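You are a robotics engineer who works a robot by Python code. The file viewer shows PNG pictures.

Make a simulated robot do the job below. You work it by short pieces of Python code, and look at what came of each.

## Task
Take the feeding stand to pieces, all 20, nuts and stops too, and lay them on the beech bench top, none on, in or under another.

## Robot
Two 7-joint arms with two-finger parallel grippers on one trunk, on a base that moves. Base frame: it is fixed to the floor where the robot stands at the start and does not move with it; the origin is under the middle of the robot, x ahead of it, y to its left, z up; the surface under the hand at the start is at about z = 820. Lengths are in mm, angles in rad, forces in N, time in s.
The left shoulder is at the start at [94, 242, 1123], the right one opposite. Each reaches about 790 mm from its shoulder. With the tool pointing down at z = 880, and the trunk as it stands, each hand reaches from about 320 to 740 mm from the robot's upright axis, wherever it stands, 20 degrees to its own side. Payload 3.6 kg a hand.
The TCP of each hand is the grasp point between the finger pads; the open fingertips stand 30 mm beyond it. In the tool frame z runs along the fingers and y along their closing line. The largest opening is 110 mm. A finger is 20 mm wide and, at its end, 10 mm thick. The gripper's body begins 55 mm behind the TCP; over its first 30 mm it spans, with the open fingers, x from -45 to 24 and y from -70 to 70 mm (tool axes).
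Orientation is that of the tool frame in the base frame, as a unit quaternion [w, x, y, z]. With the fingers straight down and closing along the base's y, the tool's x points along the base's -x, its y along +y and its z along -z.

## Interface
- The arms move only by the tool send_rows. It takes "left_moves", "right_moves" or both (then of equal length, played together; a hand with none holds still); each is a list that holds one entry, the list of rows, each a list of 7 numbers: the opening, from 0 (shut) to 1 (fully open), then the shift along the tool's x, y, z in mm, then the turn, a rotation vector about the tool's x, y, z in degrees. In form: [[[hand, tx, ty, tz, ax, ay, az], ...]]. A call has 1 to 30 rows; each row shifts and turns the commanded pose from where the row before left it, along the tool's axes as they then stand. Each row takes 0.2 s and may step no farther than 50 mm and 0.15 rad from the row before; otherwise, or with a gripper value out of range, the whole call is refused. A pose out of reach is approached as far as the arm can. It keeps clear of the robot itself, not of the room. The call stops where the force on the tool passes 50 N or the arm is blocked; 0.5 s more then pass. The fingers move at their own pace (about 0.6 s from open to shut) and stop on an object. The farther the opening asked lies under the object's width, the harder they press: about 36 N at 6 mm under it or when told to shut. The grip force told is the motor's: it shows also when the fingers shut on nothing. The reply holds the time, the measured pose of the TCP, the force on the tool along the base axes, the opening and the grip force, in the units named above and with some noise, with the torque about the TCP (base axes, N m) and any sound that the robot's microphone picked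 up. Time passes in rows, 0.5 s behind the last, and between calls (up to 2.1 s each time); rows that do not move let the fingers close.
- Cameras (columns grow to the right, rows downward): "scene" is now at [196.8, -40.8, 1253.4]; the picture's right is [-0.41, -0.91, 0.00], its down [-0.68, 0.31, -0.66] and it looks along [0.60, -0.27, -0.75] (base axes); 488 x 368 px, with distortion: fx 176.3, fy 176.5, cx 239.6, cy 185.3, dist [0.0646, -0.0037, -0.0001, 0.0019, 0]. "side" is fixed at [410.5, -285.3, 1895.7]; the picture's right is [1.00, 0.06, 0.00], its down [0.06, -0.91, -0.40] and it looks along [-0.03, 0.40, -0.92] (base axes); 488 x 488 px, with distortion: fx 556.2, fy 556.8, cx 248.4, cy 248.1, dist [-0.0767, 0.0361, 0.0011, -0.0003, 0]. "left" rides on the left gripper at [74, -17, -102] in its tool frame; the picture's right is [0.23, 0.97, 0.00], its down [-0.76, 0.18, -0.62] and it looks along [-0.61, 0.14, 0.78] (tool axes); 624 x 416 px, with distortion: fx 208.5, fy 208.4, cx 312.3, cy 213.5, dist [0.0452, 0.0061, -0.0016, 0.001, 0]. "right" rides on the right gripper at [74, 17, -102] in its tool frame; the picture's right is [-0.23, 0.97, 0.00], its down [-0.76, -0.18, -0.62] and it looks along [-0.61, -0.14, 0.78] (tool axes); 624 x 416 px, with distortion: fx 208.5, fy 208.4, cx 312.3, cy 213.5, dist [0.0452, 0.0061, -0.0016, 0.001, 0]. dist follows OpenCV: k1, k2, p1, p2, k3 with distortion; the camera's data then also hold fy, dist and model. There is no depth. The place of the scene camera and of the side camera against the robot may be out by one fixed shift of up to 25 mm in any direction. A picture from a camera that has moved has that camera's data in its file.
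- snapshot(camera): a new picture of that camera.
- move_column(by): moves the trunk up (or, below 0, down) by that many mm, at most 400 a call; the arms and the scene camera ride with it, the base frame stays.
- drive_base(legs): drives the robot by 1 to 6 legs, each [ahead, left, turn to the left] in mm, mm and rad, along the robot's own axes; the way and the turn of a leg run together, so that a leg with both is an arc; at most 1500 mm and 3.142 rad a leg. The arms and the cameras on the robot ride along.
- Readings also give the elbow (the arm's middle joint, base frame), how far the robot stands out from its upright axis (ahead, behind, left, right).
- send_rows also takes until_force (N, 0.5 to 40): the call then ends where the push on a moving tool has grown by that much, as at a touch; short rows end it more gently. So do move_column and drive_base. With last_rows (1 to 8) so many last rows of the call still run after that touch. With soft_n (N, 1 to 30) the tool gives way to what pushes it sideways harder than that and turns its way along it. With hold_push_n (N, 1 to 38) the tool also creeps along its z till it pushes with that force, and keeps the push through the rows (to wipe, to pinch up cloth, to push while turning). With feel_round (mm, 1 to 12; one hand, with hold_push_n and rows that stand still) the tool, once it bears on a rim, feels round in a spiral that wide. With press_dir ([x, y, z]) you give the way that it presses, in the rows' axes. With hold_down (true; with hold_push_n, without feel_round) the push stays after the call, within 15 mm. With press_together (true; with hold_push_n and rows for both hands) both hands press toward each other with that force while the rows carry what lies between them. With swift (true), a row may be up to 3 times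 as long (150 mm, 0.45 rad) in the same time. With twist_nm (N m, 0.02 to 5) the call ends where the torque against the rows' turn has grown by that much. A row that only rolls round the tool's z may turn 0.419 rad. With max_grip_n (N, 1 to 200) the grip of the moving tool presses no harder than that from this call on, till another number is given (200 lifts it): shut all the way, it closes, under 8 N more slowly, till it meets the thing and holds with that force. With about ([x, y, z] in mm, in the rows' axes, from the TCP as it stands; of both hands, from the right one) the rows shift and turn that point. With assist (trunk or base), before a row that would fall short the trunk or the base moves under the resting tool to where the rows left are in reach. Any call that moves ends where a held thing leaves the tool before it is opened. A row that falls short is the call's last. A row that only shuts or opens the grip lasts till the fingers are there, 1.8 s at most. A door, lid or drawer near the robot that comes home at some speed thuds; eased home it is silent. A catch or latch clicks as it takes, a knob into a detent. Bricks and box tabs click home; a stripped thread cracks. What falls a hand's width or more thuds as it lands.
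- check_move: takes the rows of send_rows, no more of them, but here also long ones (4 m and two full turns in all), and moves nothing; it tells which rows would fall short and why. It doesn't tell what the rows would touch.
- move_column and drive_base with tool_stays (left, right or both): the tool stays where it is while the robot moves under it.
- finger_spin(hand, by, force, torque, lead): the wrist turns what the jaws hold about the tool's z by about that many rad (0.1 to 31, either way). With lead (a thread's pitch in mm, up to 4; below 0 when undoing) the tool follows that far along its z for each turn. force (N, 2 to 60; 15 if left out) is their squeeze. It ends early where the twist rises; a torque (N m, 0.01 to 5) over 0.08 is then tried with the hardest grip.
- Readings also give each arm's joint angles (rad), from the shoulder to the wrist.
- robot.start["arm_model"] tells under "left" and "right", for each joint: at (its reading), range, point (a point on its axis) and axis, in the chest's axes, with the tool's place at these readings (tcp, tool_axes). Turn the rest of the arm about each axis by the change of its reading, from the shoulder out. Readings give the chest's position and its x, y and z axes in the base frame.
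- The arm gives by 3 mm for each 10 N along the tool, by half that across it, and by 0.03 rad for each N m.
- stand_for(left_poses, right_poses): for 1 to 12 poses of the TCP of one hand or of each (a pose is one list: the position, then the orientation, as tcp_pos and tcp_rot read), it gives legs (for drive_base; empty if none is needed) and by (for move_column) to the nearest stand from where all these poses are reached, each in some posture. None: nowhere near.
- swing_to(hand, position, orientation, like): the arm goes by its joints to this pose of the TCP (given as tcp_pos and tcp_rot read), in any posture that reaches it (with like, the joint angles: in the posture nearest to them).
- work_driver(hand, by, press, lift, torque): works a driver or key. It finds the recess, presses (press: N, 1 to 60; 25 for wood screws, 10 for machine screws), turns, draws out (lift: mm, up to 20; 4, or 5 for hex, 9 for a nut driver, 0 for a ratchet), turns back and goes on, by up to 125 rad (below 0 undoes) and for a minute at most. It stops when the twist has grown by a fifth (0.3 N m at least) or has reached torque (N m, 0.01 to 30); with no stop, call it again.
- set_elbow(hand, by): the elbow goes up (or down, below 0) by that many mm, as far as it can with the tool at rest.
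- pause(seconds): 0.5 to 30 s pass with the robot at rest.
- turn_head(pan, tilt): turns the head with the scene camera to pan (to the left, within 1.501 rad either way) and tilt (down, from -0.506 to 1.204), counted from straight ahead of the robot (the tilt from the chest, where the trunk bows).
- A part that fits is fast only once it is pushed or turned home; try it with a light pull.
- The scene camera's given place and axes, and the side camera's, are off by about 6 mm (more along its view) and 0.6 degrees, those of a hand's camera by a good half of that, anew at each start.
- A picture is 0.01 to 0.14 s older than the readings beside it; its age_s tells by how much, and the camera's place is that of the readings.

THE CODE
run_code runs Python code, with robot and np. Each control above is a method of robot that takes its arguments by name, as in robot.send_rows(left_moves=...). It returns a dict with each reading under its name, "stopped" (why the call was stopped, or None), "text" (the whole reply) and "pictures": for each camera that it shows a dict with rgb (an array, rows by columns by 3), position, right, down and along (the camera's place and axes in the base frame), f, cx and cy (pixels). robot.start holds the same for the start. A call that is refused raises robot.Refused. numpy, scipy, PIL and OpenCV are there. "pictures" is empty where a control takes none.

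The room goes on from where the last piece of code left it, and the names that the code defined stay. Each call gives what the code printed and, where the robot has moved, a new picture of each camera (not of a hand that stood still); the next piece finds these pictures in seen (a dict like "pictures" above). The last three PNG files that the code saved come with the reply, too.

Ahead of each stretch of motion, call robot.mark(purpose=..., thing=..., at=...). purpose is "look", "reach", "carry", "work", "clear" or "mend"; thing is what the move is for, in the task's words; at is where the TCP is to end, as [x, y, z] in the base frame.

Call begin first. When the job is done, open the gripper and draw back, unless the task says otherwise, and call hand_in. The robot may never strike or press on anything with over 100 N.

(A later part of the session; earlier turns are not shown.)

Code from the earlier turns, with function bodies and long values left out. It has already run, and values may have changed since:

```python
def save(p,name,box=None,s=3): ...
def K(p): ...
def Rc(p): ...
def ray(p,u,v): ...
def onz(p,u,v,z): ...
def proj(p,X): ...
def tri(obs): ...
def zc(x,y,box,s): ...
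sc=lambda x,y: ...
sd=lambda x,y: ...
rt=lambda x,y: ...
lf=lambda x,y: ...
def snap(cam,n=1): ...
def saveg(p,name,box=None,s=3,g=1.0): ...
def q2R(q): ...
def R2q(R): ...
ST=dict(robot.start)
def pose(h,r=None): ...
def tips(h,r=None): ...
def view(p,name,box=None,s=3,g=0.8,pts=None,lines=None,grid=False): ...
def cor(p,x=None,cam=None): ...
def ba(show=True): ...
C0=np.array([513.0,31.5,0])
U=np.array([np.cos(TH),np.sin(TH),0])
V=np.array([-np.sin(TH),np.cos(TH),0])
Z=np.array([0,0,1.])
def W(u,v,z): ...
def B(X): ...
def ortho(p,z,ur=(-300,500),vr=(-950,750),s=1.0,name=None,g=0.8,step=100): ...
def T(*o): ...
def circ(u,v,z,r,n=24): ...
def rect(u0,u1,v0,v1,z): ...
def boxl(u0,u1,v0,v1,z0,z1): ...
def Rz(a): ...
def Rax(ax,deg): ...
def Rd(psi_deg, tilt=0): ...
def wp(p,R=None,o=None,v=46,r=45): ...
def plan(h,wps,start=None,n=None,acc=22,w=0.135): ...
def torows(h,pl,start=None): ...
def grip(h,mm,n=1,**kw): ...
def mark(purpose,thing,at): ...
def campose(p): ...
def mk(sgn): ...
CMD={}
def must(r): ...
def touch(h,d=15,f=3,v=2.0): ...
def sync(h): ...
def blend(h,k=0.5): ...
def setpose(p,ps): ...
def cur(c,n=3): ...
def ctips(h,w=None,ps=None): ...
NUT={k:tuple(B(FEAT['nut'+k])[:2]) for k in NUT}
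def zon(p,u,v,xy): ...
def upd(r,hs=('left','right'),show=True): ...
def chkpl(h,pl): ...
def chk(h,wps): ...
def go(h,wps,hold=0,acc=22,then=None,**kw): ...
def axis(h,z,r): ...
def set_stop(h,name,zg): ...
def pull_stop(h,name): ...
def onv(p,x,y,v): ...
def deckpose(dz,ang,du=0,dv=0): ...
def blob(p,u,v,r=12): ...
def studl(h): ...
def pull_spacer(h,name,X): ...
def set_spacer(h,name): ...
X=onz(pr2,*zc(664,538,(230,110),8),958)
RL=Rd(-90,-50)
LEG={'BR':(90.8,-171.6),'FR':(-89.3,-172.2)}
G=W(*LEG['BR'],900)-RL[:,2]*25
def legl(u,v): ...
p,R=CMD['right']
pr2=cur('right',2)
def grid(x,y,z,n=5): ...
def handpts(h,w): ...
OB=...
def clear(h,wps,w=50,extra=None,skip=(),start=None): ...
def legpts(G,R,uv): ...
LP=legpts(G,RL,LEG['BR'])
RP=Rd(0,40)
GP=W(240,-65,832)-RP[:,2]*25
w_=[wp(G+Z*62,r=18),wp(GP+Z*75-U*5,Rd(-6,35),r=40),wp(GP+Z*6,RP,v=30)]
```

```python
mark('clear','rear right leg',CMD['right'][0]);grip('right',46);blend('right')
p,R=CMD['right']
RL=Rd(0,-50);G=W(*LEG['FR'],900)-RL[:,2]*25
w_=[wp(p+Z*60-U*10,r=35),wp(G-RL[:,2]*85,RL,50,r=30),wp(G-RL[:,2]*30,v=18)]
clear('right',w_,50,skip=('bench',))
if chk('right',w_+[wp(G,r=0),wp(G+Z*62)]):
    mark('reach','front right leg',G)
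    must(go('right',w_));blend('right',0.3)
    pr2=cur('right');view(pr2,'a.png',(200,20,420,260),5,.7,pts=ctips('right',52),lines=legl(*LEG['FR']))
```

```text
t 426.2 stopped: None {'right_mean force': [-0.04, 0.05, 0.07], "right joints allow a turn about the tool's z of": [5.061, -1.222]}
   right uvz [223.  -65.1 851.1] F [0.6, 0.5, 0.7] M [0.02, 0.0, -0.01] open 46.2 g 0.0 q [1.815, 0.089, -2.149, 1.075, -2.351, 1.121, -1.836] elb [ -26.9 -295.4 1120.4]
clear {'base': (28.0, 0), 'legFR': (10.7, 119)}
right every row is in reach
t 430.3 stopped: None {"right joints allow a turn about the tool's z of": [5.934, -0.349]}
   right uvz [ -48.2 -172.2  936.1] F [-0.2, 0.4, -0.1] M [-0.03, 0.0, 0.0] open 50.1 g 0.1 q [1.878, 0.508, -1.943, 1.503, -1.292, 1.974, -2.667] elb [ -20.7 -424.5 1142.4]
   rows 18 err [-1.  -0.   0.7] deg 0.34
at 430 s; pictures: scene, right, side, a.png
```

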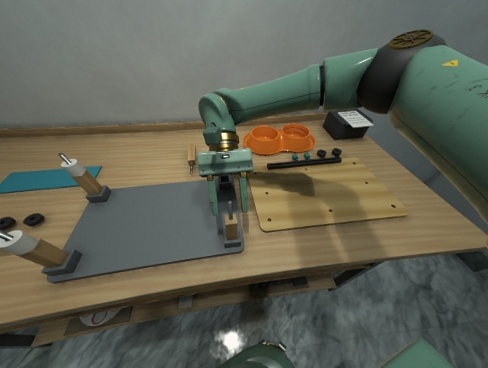

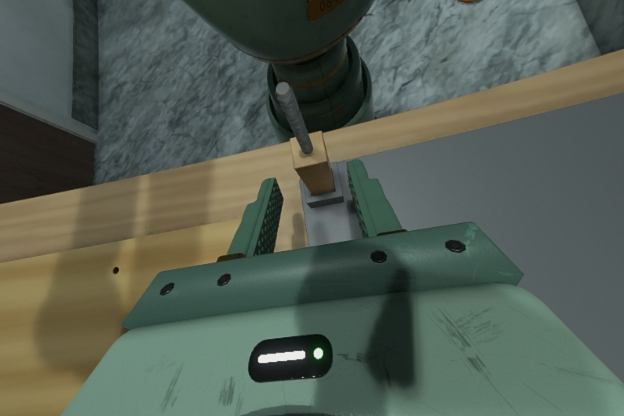

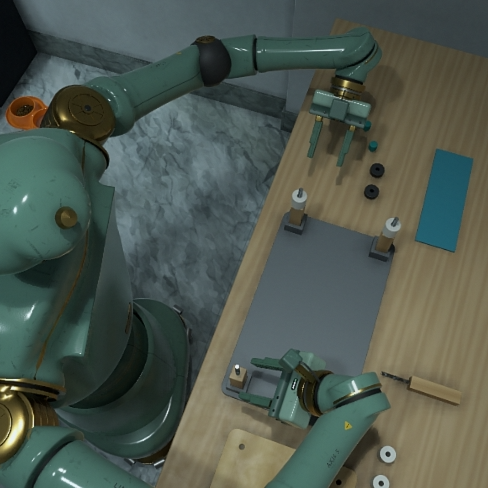

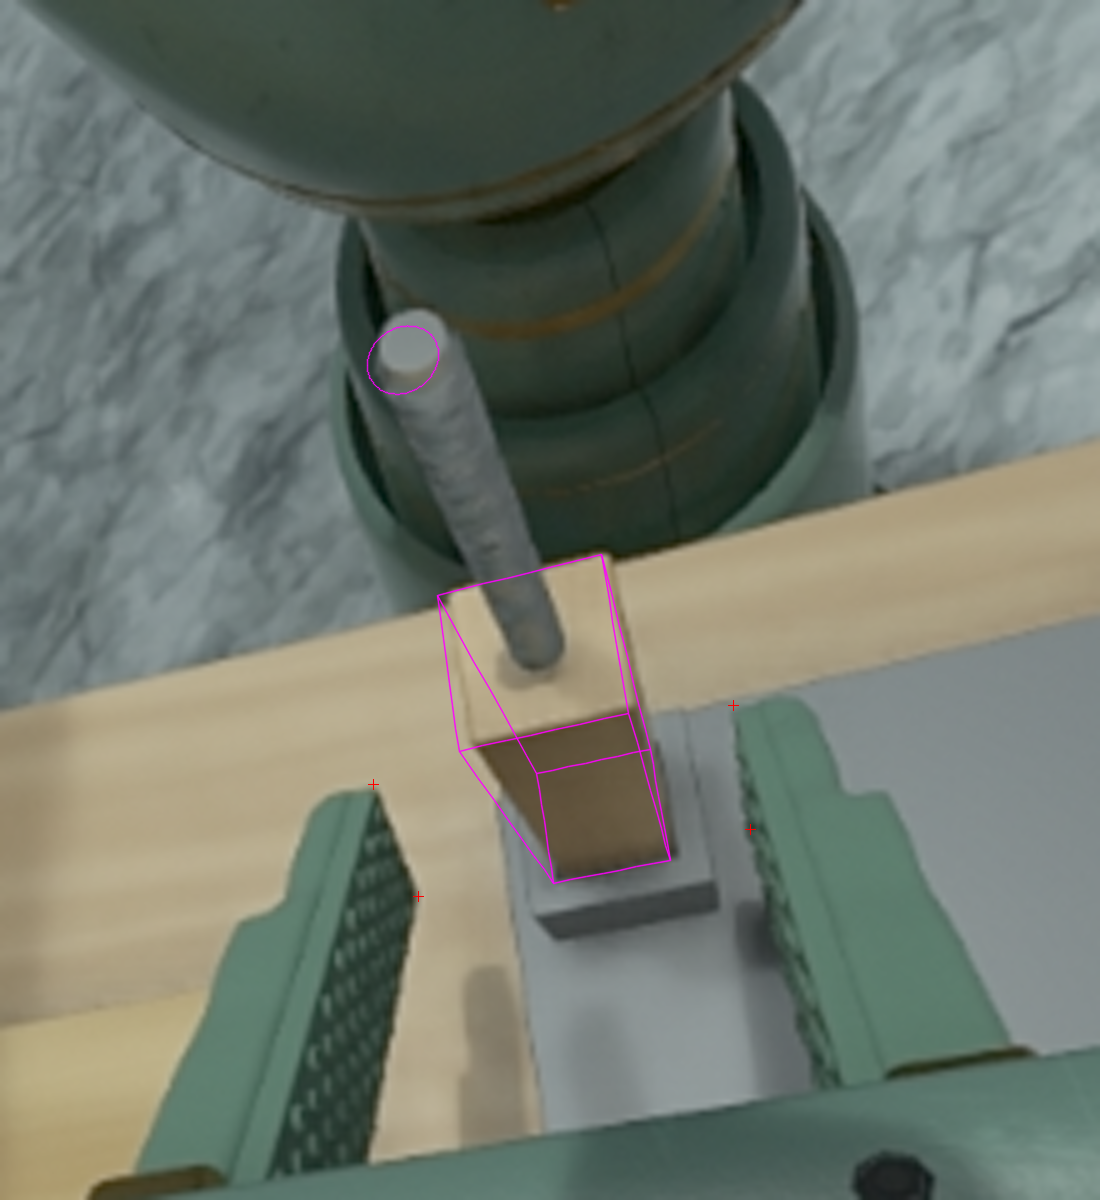

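```python
def pull_leg(h,name,G,RL):
    must(go(h,[wp(G,RL,v=15)]))
    grip(h,0,1,max_grip_n=200);assert 21<ST[h+'_opening']<26
    mark('work',name,G+Z*38)
    must(go(h,[wp(G+Z*38,v=5)],until_force=6));assert ST[h+'_contact_force'][2]>-3
def lay_leg(h,name,GP):
    r=touch(h,14,3,1.8);assert r['stopped'] and abs(ST[h+'_tcp_pos'][2]-GP[2])<4
    mark('clear',name,CMD[h][0]);grip(h,44);blend(h)
LP=legpts(G,RL,LEG['FR']);del OB['legFR'];OB['lay1']=(157,312,-78,-52,845)
G=G+V*1.3
pull_leg('right','front right leg',G,RL)
GP=W(240,-128,832)-RP[:,2]*25
w_=[wp(G+Z*62,r=18),wp(GP+Z*85-U*5,Rd(0,35),r=40),wp(GP+Z*6,RP,v=30)]
assert clear('right',w_,24,LP)>4
mark('carry','front right leg',GP)
must(go('right',w_))
lay_leg('right','front right leg',GP)
p,R=CMD['right']
mark('clear','front right leg',W(150,-270,1040))
must(go('right',[wp(p+Z*60-U*8,r=35),wp(W(150,-270,1040),Rd(-15,10),110)]))
```

```text
t 431.3 stopped: None {"right joints allow a turn about the tool's z of": [5.76, -0.349]}
   right uvz [ -69.8 -171.   917.5] F [0.0, 0.0, -0.1] M [-0.01, 0.01, -0.02] open 50.1 g 0.1 q [1.831, 0.525, -1.927, 1.585, -1.286, 1.874, -2.574] elb [ -20.4 -427.1 1130.7]
   rows 3 err [ 0.4 -0.1  1.4] deg 0.34
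t 432.0 stopped: None {'right_mean force': [0.0, -0.58, 0.36], "right joints allow a turn about the tool's z of": [5.76, -0.349]}
   right uvz [ -70.8 -171.8  916.2] F [-0.1, -0.1, 0.6] M [-0.04, -0.02, 0.0] open 23.3 g 36.0 q [1.827, 0.531, -1.923, 1.59, -1.285, 1.869, -2.574] elb [ -19.8 -428.7 1128.5]
t 433.9 stopped: None {"right joints allow a turn about the tool's z of": [5.76, -0.349]}
   right uvz [ -70.2 -169.5  953.8] F [0.4, -0.2, 0.2] M [0.01, -0.03, 0.0] open 23.3 g 35.8 q [1.909, 0.543, -1.913, 1.621, -1.248, 1.916, -2.56] elb [ -22.3 -434.9 1150.1]
   rows 8 err [-0.   1.4 -0.3] deg 0.29
clear {'base': (33.3, 119), 'sp1': (36.1, 119), 'bench': (6.0, 119), 'sockFR': (7.2, 0), 'sockBR': (11.7, 47), 'lay1': (24.0, 119)}
t 437.5 stopped: None {"right joints allow a turn about the tool's z of": [5.061, -1.396]}
   right uvz [ 225.8 -127.   857.2] F [-0.1, 0.3, -0.6] M [0.03, 0.0, 0.01] open 23.3 g 36.0 q [1.869, 0.281, -2.161, 1.3, -2.429, 1.117, -1.785] elb [ -19.9 -356.8 1139.1]
   rows 16 err [1.8 1.  0. ] deg 0.19
t 439.1 stopped: stopped in row 6 (right hand): the force on the tool changed by as much as was asked; the commanded pose now lies on the row's line, as far along as the tool got {"right joints allow a turn about the tool's z of": [5.061, -1.396]}
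   right uvz [ 225.2 -127.1  851.9] F [-0.3, -0.7, -0.7] M [0.01, 0.05, 0.02] open 23.3 g 35.8 q [1.857, 0.279, -2.162, 1.292, -2.436, 1.108, -1.78] elb [ -15.3 -354.3 1133.8]
   rows 8 err [1.3 0.9 8.7] deg 0.11
t 439.7 stopped: None {'right_mean force': [-0.3, 0.18, 0.04], "right joints allow a turn about the tool's z of": [5.061, -1.396]}
   right uvz [ 225.1 -127.4  851.4] F [-0.7, -0.2, 0.5] M [0.01, -0.04, -0.01] open 43.9 g 0.1 q [1.857, 0.279, -2.162, 1.292, -2.435, 1.108, -1.78] elb [ -17.9 -352.  1135.4]
t 441.7 stopped: None {"right joints allow a turn about the tool's z of": [5.76, -0.524]}
   right uvz [ 149.  -269.7 1040.3] F [0.3, 0.7, -0.2] M [-0.01, 0.0, 0.01] open 109.5 g 0.1 q [2.353, 0.681, -2.119, 1.541, -1.794, 1.655, -2.368] elb [ -66.  -486.8 1253.1]
   rows 8 err [-1.   0.3  0.3] deg 0.34
at 442 s; pictures: scene, right, side
```

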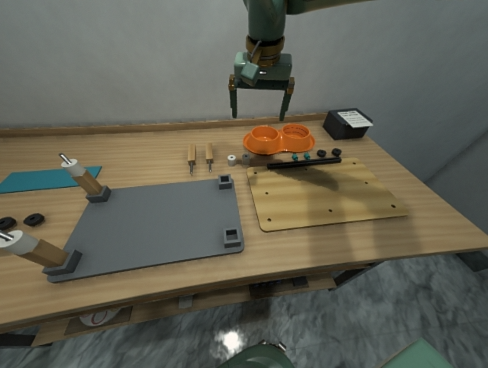

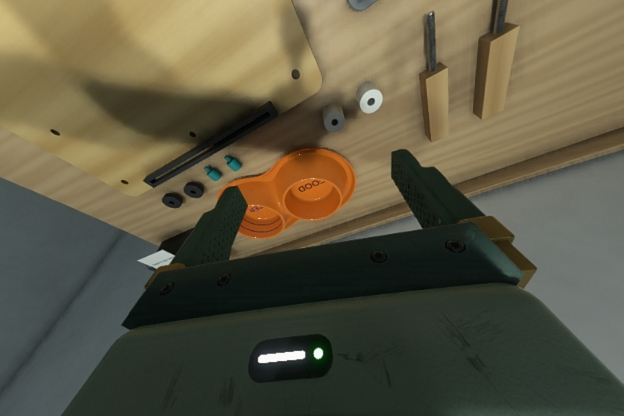

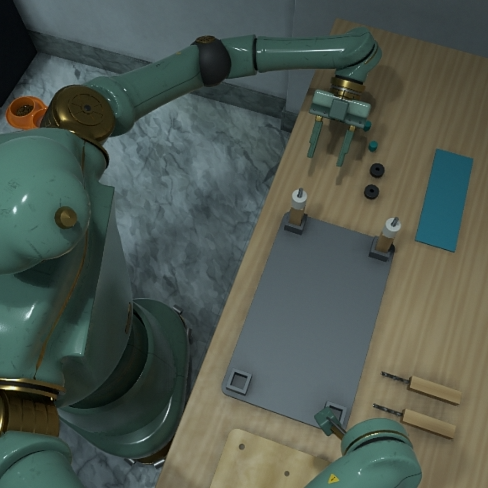

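```python
blend('left',0.4)
LEG.update(FL=(-89.3,172.6),BL=(89.6,172.8))
G=W(*LEG['FL'],966)
w_=[wp(W(-78,255,1035),Rd(-75,15),48,r=50),wp(G+Z*74,Rd(-55),r=22),wp(G+Z*30,v=16)]
clear('left',w_,48)
mark('reach','front left spacer',G)
must(go('left',w_));blend('left',0.3)
pr2=cur('left');view(pr2,'a.png',(230,110,400,240),8,.7,pts=ctips('left',50),lines=studl('left'));
```

```text
clear {'legFL': (4.2, 119)}
t 444.6 stopped: None {"left joints allow a turn about the tool's z of": [4.014, -2.967]}
   left uvz [-89.9 173.4 995.9] F [-0.5, 1.5, -0.2] M [-0.03, -0.02, 0.0] open 49.6 g 0.0 q [1.719, 0.853, -1.3, 1.951, 2.433, -2.258, 0.674] elb [-302.8  355.9 1120. ]
   rows 13 err [-0.6  0.8 -0.1] deg 0.25
at 445 s; pictures: scene, left, side, a.png
```

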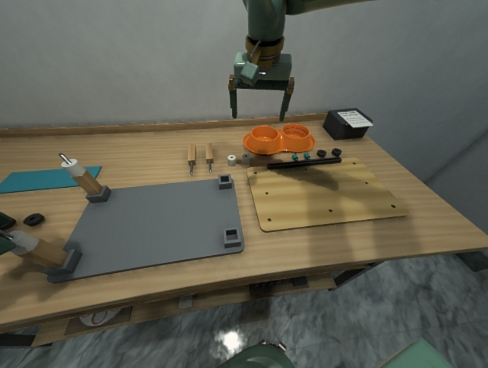

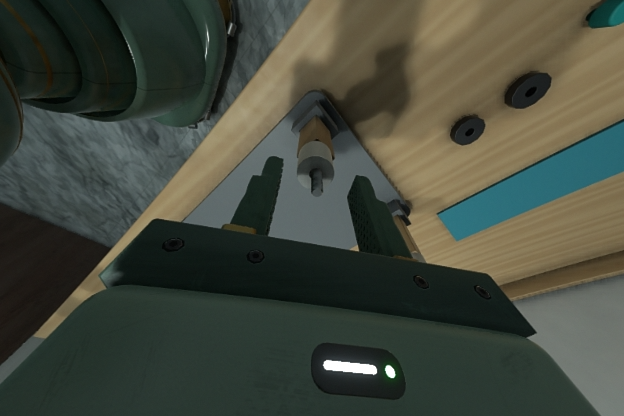

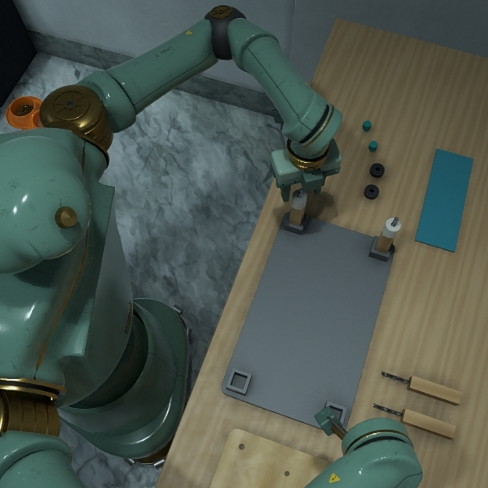

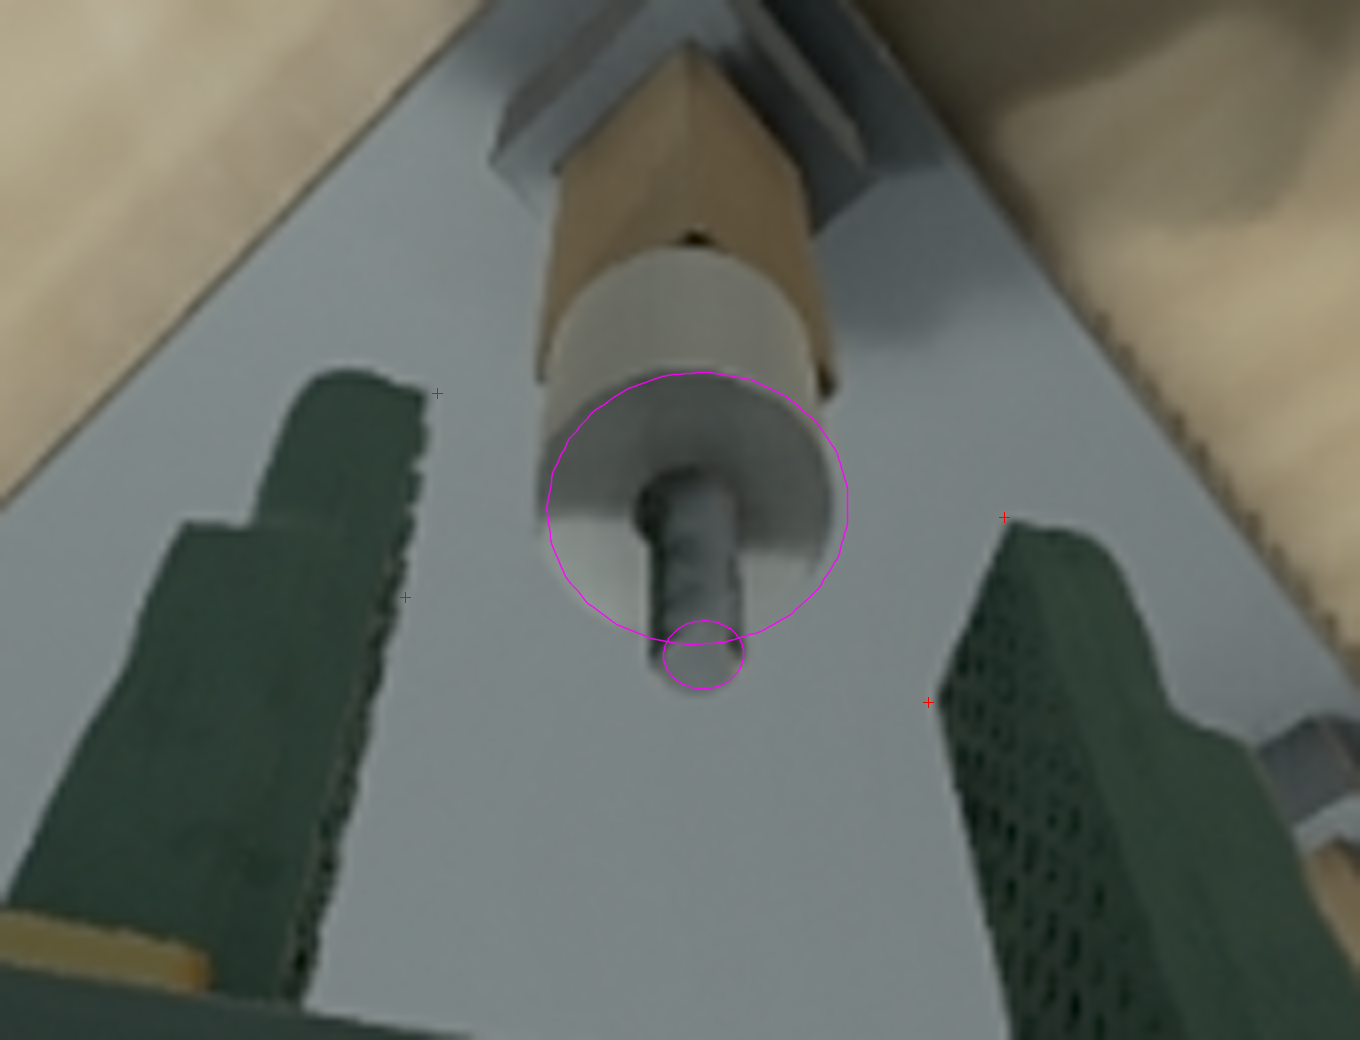

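```python
X=onz(pr2,*zc(689,512,(230,110),8),958);print(B(X));LEG['FL']=tuple(B(onz(pr2,*zc(697,658,(230,110),8),981.8))[:2]);print(LEG)
must(pull_spacer('left','front left spacer',X));assert ST['left_contact_force'][2]>-2
view(cur('side',1),'b.png',(260,130,420,280),5,.7)
p,R=CMD['left']
mark('carry','front left spacer',W(-64,462,858))
must(go('left',[wp(p+Z*12,r=10),wp(W(-64,450,1020),Rd(-8),r=80),wp(W(-64,462,864),Rd(0))]))
set_spacer('left','front left spacer')
p,R=CMD['left']
G=W(*LEG['BL'],966)
mark('reach','rear left spacer',G)
must(go('left',[wp(p+Z*100,r=55),wp(W(40,270,1040),Rd(-15),48,r=60),wp(G+Z*74,Rd(-25),r=22),wp(G+Z*30,v=16)]))
blend('left',0.3)
pr2=cur('left');view(pr2,'a.png',(230,110,400,240),8,.7,pts=ctips('left',50),lines=studl('left'));
```

```text
[-90.3 172.5 958. ]
{'BR': (90.8, -171.6), 'FR': (-89.3, -172.2), 'FL': (np.float64(-89.5830179323798), np.float64(172.27527790421362)), 'BL': (89.6, 172.8)}
t 445.8 stopped: None {"left joints allow a turn about the tool's z of": [4.014, -2.967]}
   left uvz [-90.8 173.3 965.5] F [-0.9, 0.4, 0.3] M [0.02, 0.03, 0.01] open 49.6 g 0.1 q [1.604, 0.855, -1.257, 1.97, 2.332, -2.236, 0.651] elb [-306.9  357.5 1097. ]
   rows 3 err [-0.5  0.7 -0.5] deg 0.24
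t 447.0 stopped: None {'left_mean force': [0.02, 0.01, 0.03], "left joints allow a turn about the tool's z of": [4.014, -2.967]}
   left uvz [-89.5 172.6 965.4] F [-1.1, 0.4, -0.7] M [0.01, 0.03, 0.0] open 26.7 g 20.3 q [1.607, 0.853, -1.26, 1.965, 2.337, -2.236, 0.651] elb [-304.8  358.4 1097.9]
t 450.1 stopped: None {"left joints allow a turn about the tool's z of": [4.189, -2.967]}
   left uvz [ -91.   171.2 1026.6] F [0.8, -0.3, 0.2] M [0.0, 0.0, 0.03] open 26.5 g 20.3 q [1.806, 0.846, -1.312, 1.929, 2.538, -2.309, 0.709] elb [-301.9  355.6 1141.2]
   rows 13 err [-0.7 -1.3  0.6] deg 0.25
t 453.0 stopped: None {"left joints allow a turn about the tool's z of": [3.316, -2.618]}
   left uvz [-65.5 462.5 865.9] F [0.4, 0.5, -0.1] M [0.01, -0.01, -0.02] open 26.5 g 20.7 q [1.442, 0.956, -1.204, 1.042, 1.962, -1.876, 0.377] elb [-337.9  372.9 1064.4]
   rows 12 err [-1.5  0.5  1.9] deg 0.19
t 455.0 stopped: stopped in row 8 (left hand): the force on the tool changed by as much as was asked; the commanded pose now lies on the row's line, as far along as the tool got {"left joints allow a turn about the tool's z of": [3.316, -2.618]}
   left uvz [-64.4 462.9 856.2] F [0.0, 0.4, -0.4] M [-0.02, 0.0, -0.01] open 26.5 g 20.1 q [1.426, 0.949, -1.203, 1.033, 1.948, -1.857, 0.365] elb [-338.3  369.7 1065.3]
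   rows 8 err [-0.4  0.9  5.2] deg 0.16
t 455.9 stopped: None {'left_mean force': [0.0, -0.03, -0.02], "left joints allow a turn about the tool's z of": [3.316, -2.618]}
   left uvz [-64.6 462.5 855.8] F [0.1, -0.4, 1.1] M [0.02, -0.01, -0.01] open 41.8 g 0.1 q [1.426, 0.951, -1.203, 1.035, 1.948, -1.857, 0.367] elb [-338.3  369.7 1065.3]
t 459.2 stopped: None {"left joints allow a turn about the tool's z of": [4.014, -2.793]}
   left uvz [ 89.2 171.8 995.3] F [-0.4, 0.2, -0.2] M [0.01, -0.01, 0.01] open 47.8 g 0.0 q [1.775, 0.319, -1.309, 0.96, 2.211, -2.236, 0.703] elb [-186.   240.4 1131.9]
   rows 14 err [-0.4 -1.  -0.7] deg 0.37
at 459 s; pictures: scene, left, side, b.png, a.png
```

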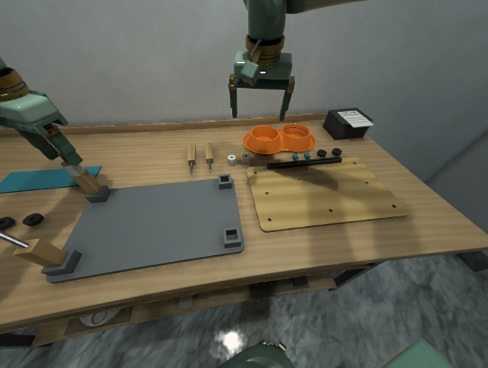

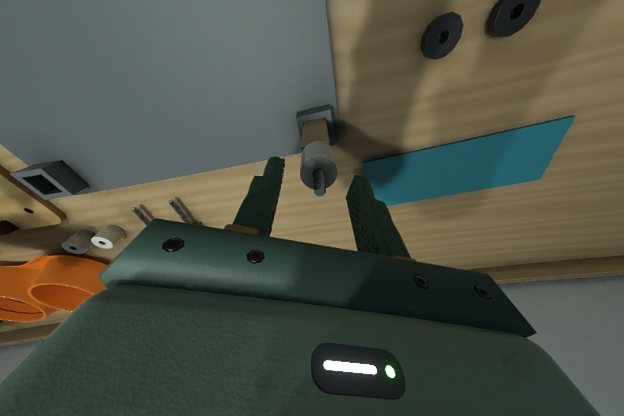

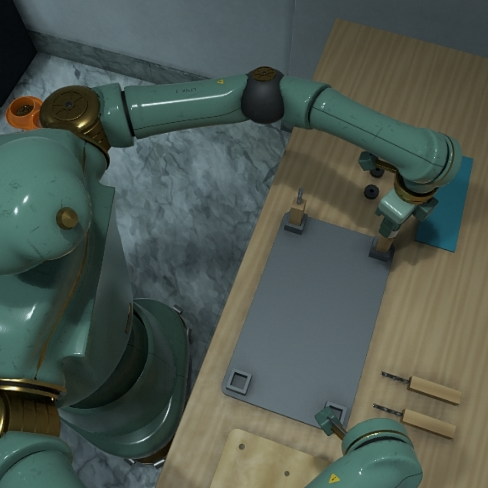

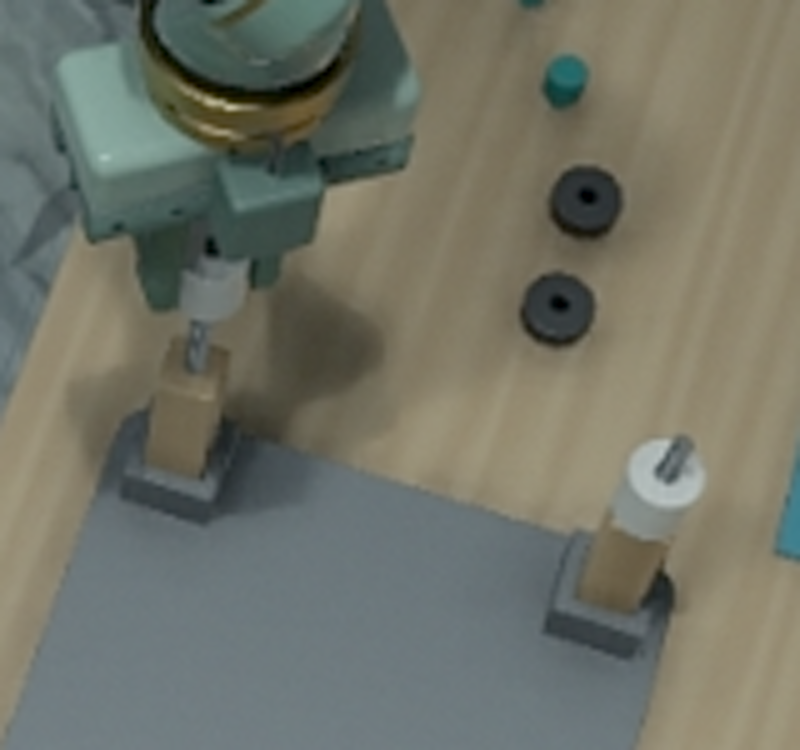

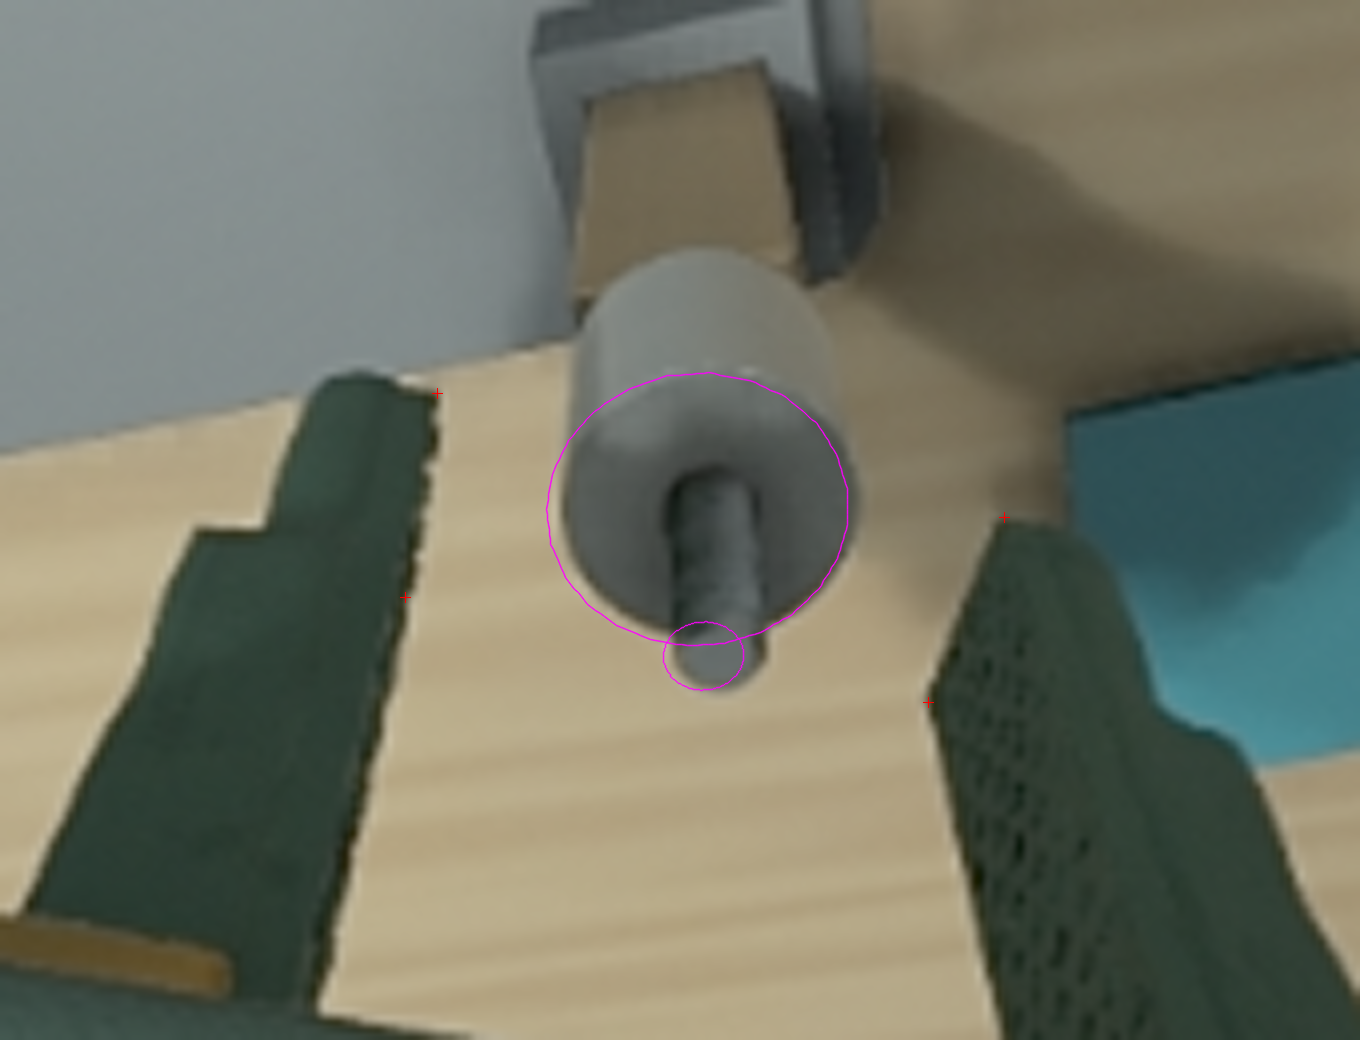

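```python
X=onz(pr2,*zc(712,509,(230,110),8),958);print(B(X));LEG['BL']=tuple(B(onz(pr2,*zc(720,655,(230,110),8),981.8))[:2]);print(LEG)
must(pull_spacer('left','rear left spacer',X));assert ST['left_contact_force'][2]>-2
p,R=CMD['left']
mark('carry','rear left spacer',W(-112,462,857))
must(go('left',[wp(p+Z*12,r=10),wp(W(-106,452,1020),Rd(-8),r=80),wp(W(-112,462,863),Rd(-5))]))
set_spacer('left','rear left spacer')
OB['sp2']=(-127,-50,447,477,851)
p,R=CMD['left']
RL=Rd(-90,50);G=W(*LEG['FL'],900)-RL[:,2]*25
RP=Rd(-90,-40);GP=W(-50,320,832)-RP[:,2]*25
w_=[wp(p+Z*60,r=30),wp(G-RL[:,2]*85,RL,50,r=30),wp(G-RL[:,2]*30,v=18)]
w2=[wp(G+Z*62,r=18),wp(GP+Z*95,Rd(-90,-33),r=40),wp(GP+Z*6,RP,v=30)]
clear('left',w_+[wp(G)],44,skip=('bench',))
LP=legpts(G,RL,LEG['FL'])
clear('left',w2,24,LP,skip=('legFL',),start=(G+Z*38,RL))
chk('left',w_+[wp(G,r=0)]+w2)
```

```text
[ 89. 174. 958.]
{'BR': (90.8, -171.6), 'FR': (-89.3, -172.2), 'FL': (np.float64(-89.5830179323798), np.float64(172.27527790421362)), 'BL': (np.float64(89.6593875527987), np.float64(173.8662259502575))}
t 460.1 stopped: None {"left joints allow a turn about the tool's z of": [4.014, -2.793]}
   left uvz [ 88.7 172.1 966.7] F [0.6, 0.0, -0.7] M [-0.02, 0.02, 0.01] open 47.8 g 0.0 q [1.717, 0.33, -1.302, 0.981, 2.138, -2.173, 0.668] elb [-189.8  240.9 1112. ]
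   rows 3 err [-0.3 -2.   0.7] deg 0.26
t 461.3 stopped: None {'left_mean force': [-0.11, -0.18, -0.01], "left joints allow a turn about the tool's z of": [4.014, -2.793]}
   left uvz [ 88.2 172.3 966.9] F [0.1, -0.4, -0.4] M [-0.01, -0.01, 0.02] open 26.9 g 20.2 q [1.716, 0.335, -1.302, 0.988, 2.138, -2.171, 0.67] elb [-191.3  242.4 1115.4]
t 464.3 stopped: None {"left joints allow a turn about the tool's z of": [4.014, -2.618]}
   left uvz [  88.5  173.1 1026.2] F [0.8, -0.6, 0.1] M [0.0, 0.0, 0.0] open 26.9 g 21.1 q [1.836, 0.305, -1.316, 0.918, 2.283, -2.297, 0.724] elb [-185.4  237.2 1150.9]
   rows 13 err [-0.5 -0.9  0.2] deg 0.19
t 467.3 stopped: None {"left joints allow a turn about the tool's z of": [3.316, -2.618]}
   left uvz [-112.2  462.1  862.4] F [0.8, 1.2, 0.1] M [0.03, -0.01, 0.04] open 26.9 g 21.2 q [1.356, 1.131, -1.18, 1.283, 1.983, -1.843, 0.339] elb [-392.4  387.2 1069. ]
   rows 13 err [-0.2  0.1 -0.6] deg 0.29
t 469.0 stopped: stopped in row 6 (left hand): the force on the tool changed by as much as was asked; the commanded pose now lies on the row's line, as far along as the tool got {"left joints allow a turn about the tool's z of": [3.316, -2.618]}
   left uvz [-111.   461.9  858.2] F [0.5, -1.1, 0.5] M [0.04, 0.02, -0.02] open 26.9 g 20.4 q [1.347, 1.126, -1.178, 1.278, 1.974, -1.833, 0.332] elb [-392.3  387.  1068.5]
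   rows 8 err [ 1.  -0.1  8.2] deg 0.29
t 469.3 stopped: None {'left_mean force': [0.28, 0.19, 0.24], "left joints allow a turn about the tool's z of": [3.316, -2.618]}
   left uvz [-112.1  461.4  857.3] F [-0.4, -0.2, -0.6] M [0.02, 0.0, 0.02] open 41.8 g 0.0 q [1.344, 1.129, -1.18, 1.283, 1.974, -1.831, 0.333] elb [-393.6  390.9 1070.5]
clear {'legFL': (7.5, 108), 'sockFL': (30.2, 119), 'sp2': (5.7, 0)}
clear {'base': (36.2, 0), 'stL': (43.4, 114), 'bench': (6.0, 119), 'sockFL': (7.2, 0)}
left every row is in reach
at 469 s; pictures: scene, left, side
```

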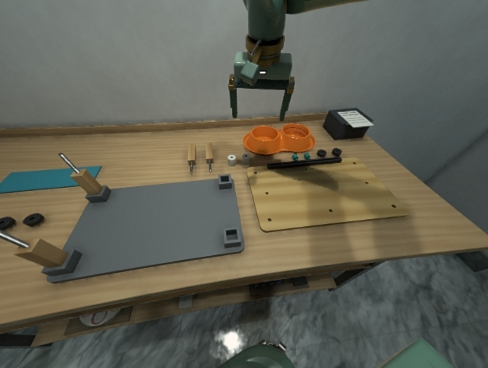

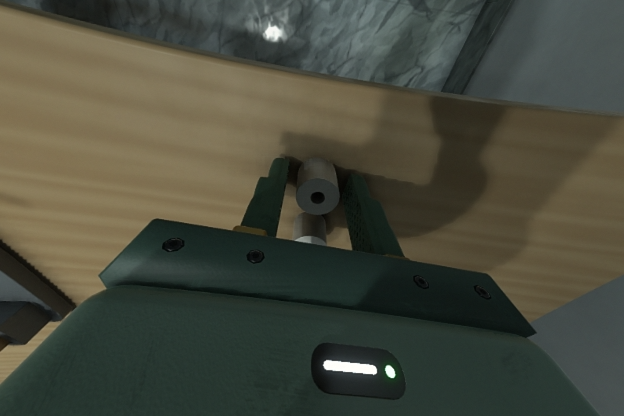

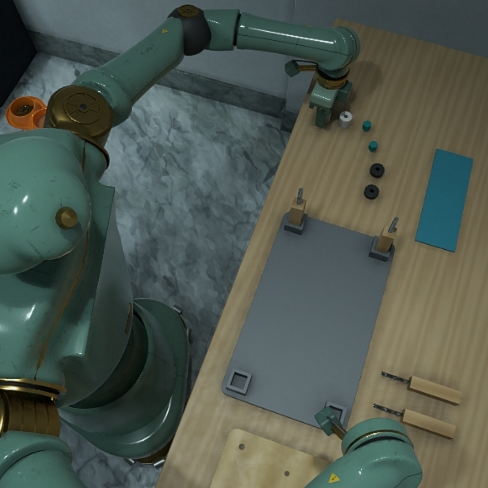

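```python
mark('reach','front left leg',G)
must(go('left',w_));blend('left',0.3)
pr2=cur('left');view(pr2,'a.png',(200,40,440,270),5,.7,pts=ctips('left',52),lines=legl(*LEG['FL']));
```

```text
t 473.5 stopped: None {"left joints allow a turn about the tool's z of": [2.967, -4.014]}
   left uvz [-88.7 214.  935.1] F [-0.2, -0.3, -0.9] M [0.0, 0.01, 0.03] open 49.7 g 0.0 q [1.161, 1.021, -0.901, 1.573, 2.712, -1.862, -0.791] elb [-378.7  378.  1031.4]
   rows 19 err [ 0.9 -0.4 -0.3] deg 0.25
at 473 s; pictures: scene, left, side, a.png
```

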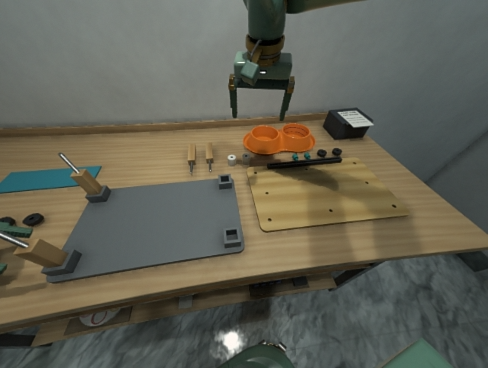

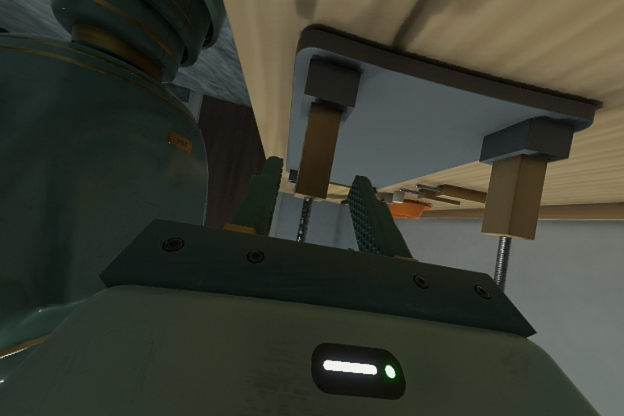

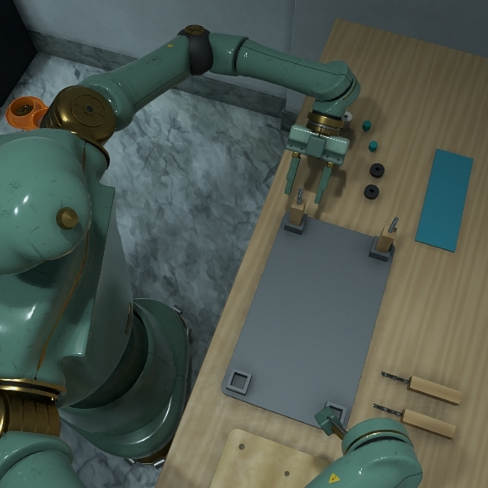

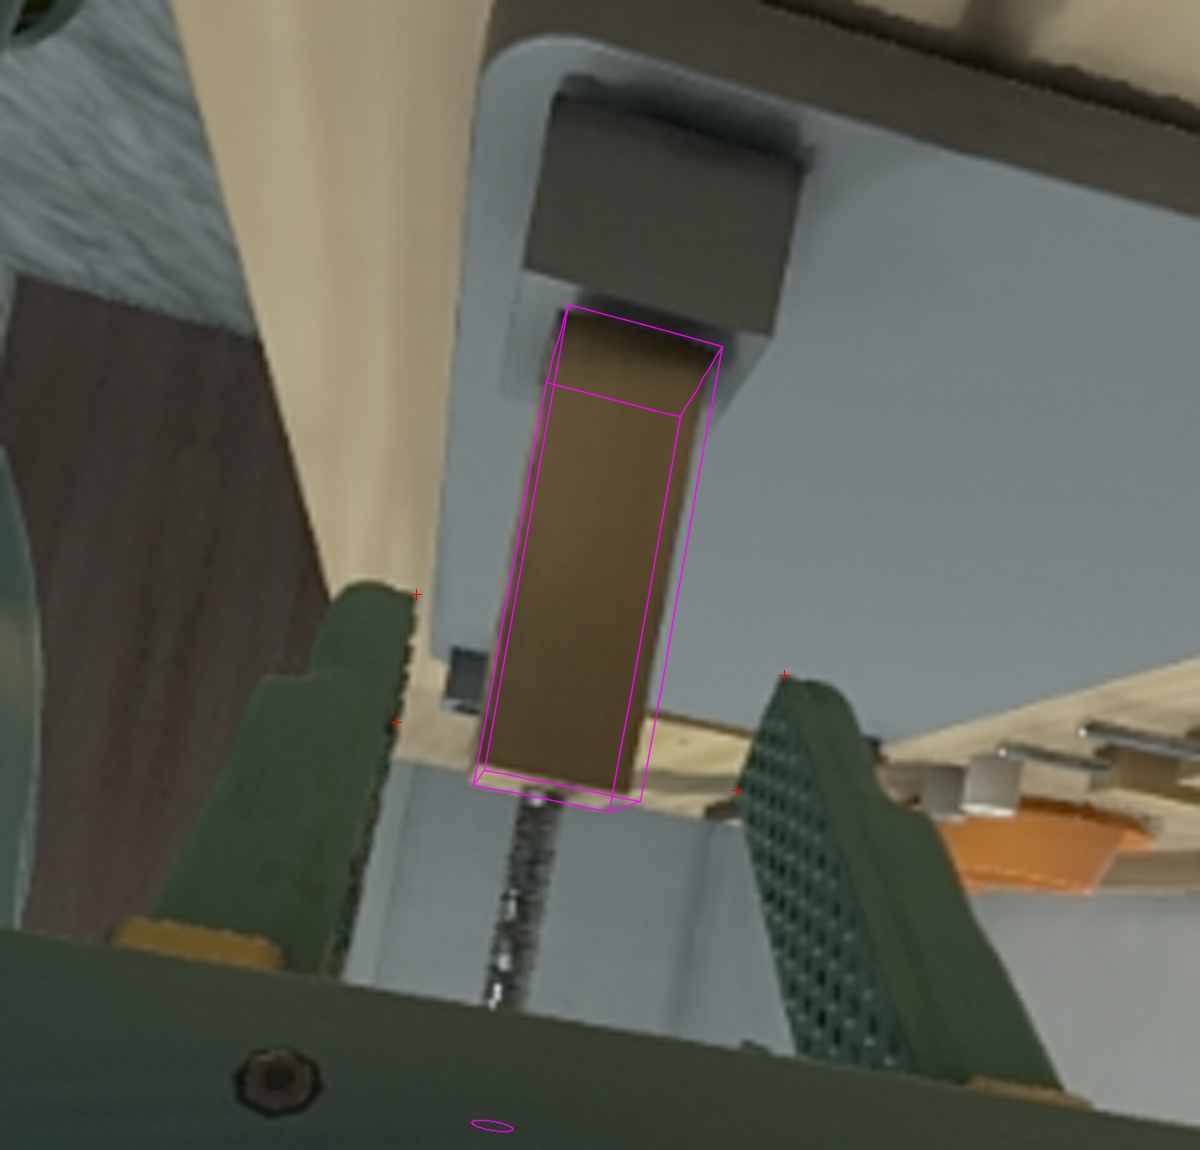

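```python
G=G-U*1.3;del OB['legFL']
pull_leg('left','front left leg',G,RL)
w2=[wp(G+Z*62,r=18),wp(GP+Z*95,Rd(-90,-33),r=40),wp(GP+Z*6,RP,v=30)]
mark('carry','front left leg',GP)
must(go('left',w2))
lay_leg('left','front left leg',GP)
OB['lay3']=(-63,-37,237,392,845)
p,R=CMD['left']
RL=Rd(0,50);G=W(*LEG['BL'],900)-RL[:,2]*25
GP=W(-110,320,832)-RP[:,2]*25
w_=[wp(p+Z*65,r=30),wp(G-RL[:,2]*85,RL,50,r=30),wp(G-RL[:,2]*30,v=18)]
w2=[wp(G+Z*62,r=18),wp(GP+Z*95,Rd(-83,-33),r=40),wp(GP+Z*6,RP,v=30)]
c1=clear('left',w_+[wp(G)],44,skip=('bench',))
LP=legpts(G,RL,LEG['BL'])
c2=clear('left',w2,24,LP,skip=('legBL',),start=(G+Z*38,RL))
if chk('left',w_+[wp(G,r=0)]+w2) and min(c1,c2)>5:
    mark('reach','rear left leg',G)
    must(go('left',w_));blend('left',0.3)
    pr2=cur('left');view(pr2,'a.png',(200,40,440,270),5,.7,pts=ctips('left',52),lines=legl(*LEG['BL']))
```

```text
t 474.4 stopped: None {"left joints allow a turn about the tool's z of": [2.967, -4.189]}
   left uvz [-91.  191.1 916.7] F [-0.2, -0.4, -0.1] M [0.0, 0.01, -0.02] open 49.7 g 0.0 q [1.101, 1.002, -0.895, 1.634, 2.63, -1.772, -0.805] elb [-377.1  373.2 1022.3]
   rows 3 err [-0.1 -0.3  0.6] deg 0.22
t 475.2 stopped: None {'left_mean force': [0.39, -0.62, 0.16], "left joints allow a turn about the tool's z of": [2.967, -4.189]}
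   left uvz [-90.7 191.2 916.3] F [-0.1, -2.5, -0.4] M [-0.07, 0.0, 0.02] open 23.2 g 36.3 q [1.1, 1.002, -0.895, 1.63, 2.632, -1.772, -0.806] elb [-377.1  373.2 1022.3]
t 477.2 stopped: None {"left joints allow a turn about the tool's z of": [2.967, -4.014]}
   left uvz [-90.3 191.2 953.7] F [0.5, 0.4, -0.8] M [0.03, -0.04, 0.03] open 23.2 g 35.3 q [1.182, 1.018, -0.894, 1.658, 2.697, -1.822, -0.712] elb [-376.   377.4 1035.1]
   rows 8 err [ 0.6 -0.2 -0.4] deg 0.24
t 480.9 stopped: None {"left joints allow a turn about the tool's z of": [2.967, -2.967]}
   left uvz [-50.6 303.8 856.4] F [-0.6, 0.0, -0.3] M [0.0, 0.05, -0.01] open 23.2 g 35.6 q [1.443, 0.763, -1.496, 1.707, 1.677, -2.409, -0.031] elb [-289.5  337.1 1043.8]
   rows 16 err [-0.6 -0.1 -0.8] deg 0.49
t 482.4 stopped: stopped in row 5 (left hand): the force on the tool changed by as much as was asked; the commanded pose now lies on the row's line, as far along as the tool got {"left joints allow a turn about the tool's z of": [2.967, -2.967]}
   left uvz [-50.9 302.9 850.8] F [-1.0, 0.0, -0.5] M [-0.02, 0.04, -0.02] open 23.2 g 36.1 q [1.431, 0.761, -1.494, 1.702, 1.658, -2.393, -0.042] elb [-291.3  336.2 1043.5]
   rows 8 err [-0.9 -1.   7.6] deg 0.33
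t 483.0 stopped: None {'left_mean force': [-0.41, -0.27, -0.24], "left joints allow a turn about the tool's z of": [2.967, -2.967]}
   left uvz [-50.5 303.7 850.6] F [0.5, -0.4, -0.4] M [0.0, -0.02, -0.01] open 44.0 g 0.0 q [1.431, 0.757, -1.496, 1.698, 1.658, -2.393, -0.042] elb [-292.3  339.3 1039.5]
clear {'nutsL': (37.7, 0), 'sockFL': (35.6, 0), 'legBL': (6.6, 119), 'sockBL': (30.2, 119), 'lay3': (8.2, 0)}
clear {'base': (36.3, 0), 'bench': (6.0, 119), 'sockFL': (39.7, 119), 'sockBL': (7.3, 0), 'lay3': (21.0, 116)}
left every row is in reach
t 487.8 stopped: None {"left joints allow a turn about the tool's z of": [5.061, -2.793]}
   left uvz [ 47.9 173.8 934.8] F [-0.2, 0.1, -0.3] M [-0.03, 0.0, 0.0] open 50.3 g 0.0 q [1.199, 0.827, -1.065, 1.983, 0.998, -1.333, 1.203] elb [-326.1  346.8 1009. ]
   rows 22 err [ 0.3 -0.1 -0.6] deg 0.18
at 488 s; pictures: scene, left, side, a.png
```

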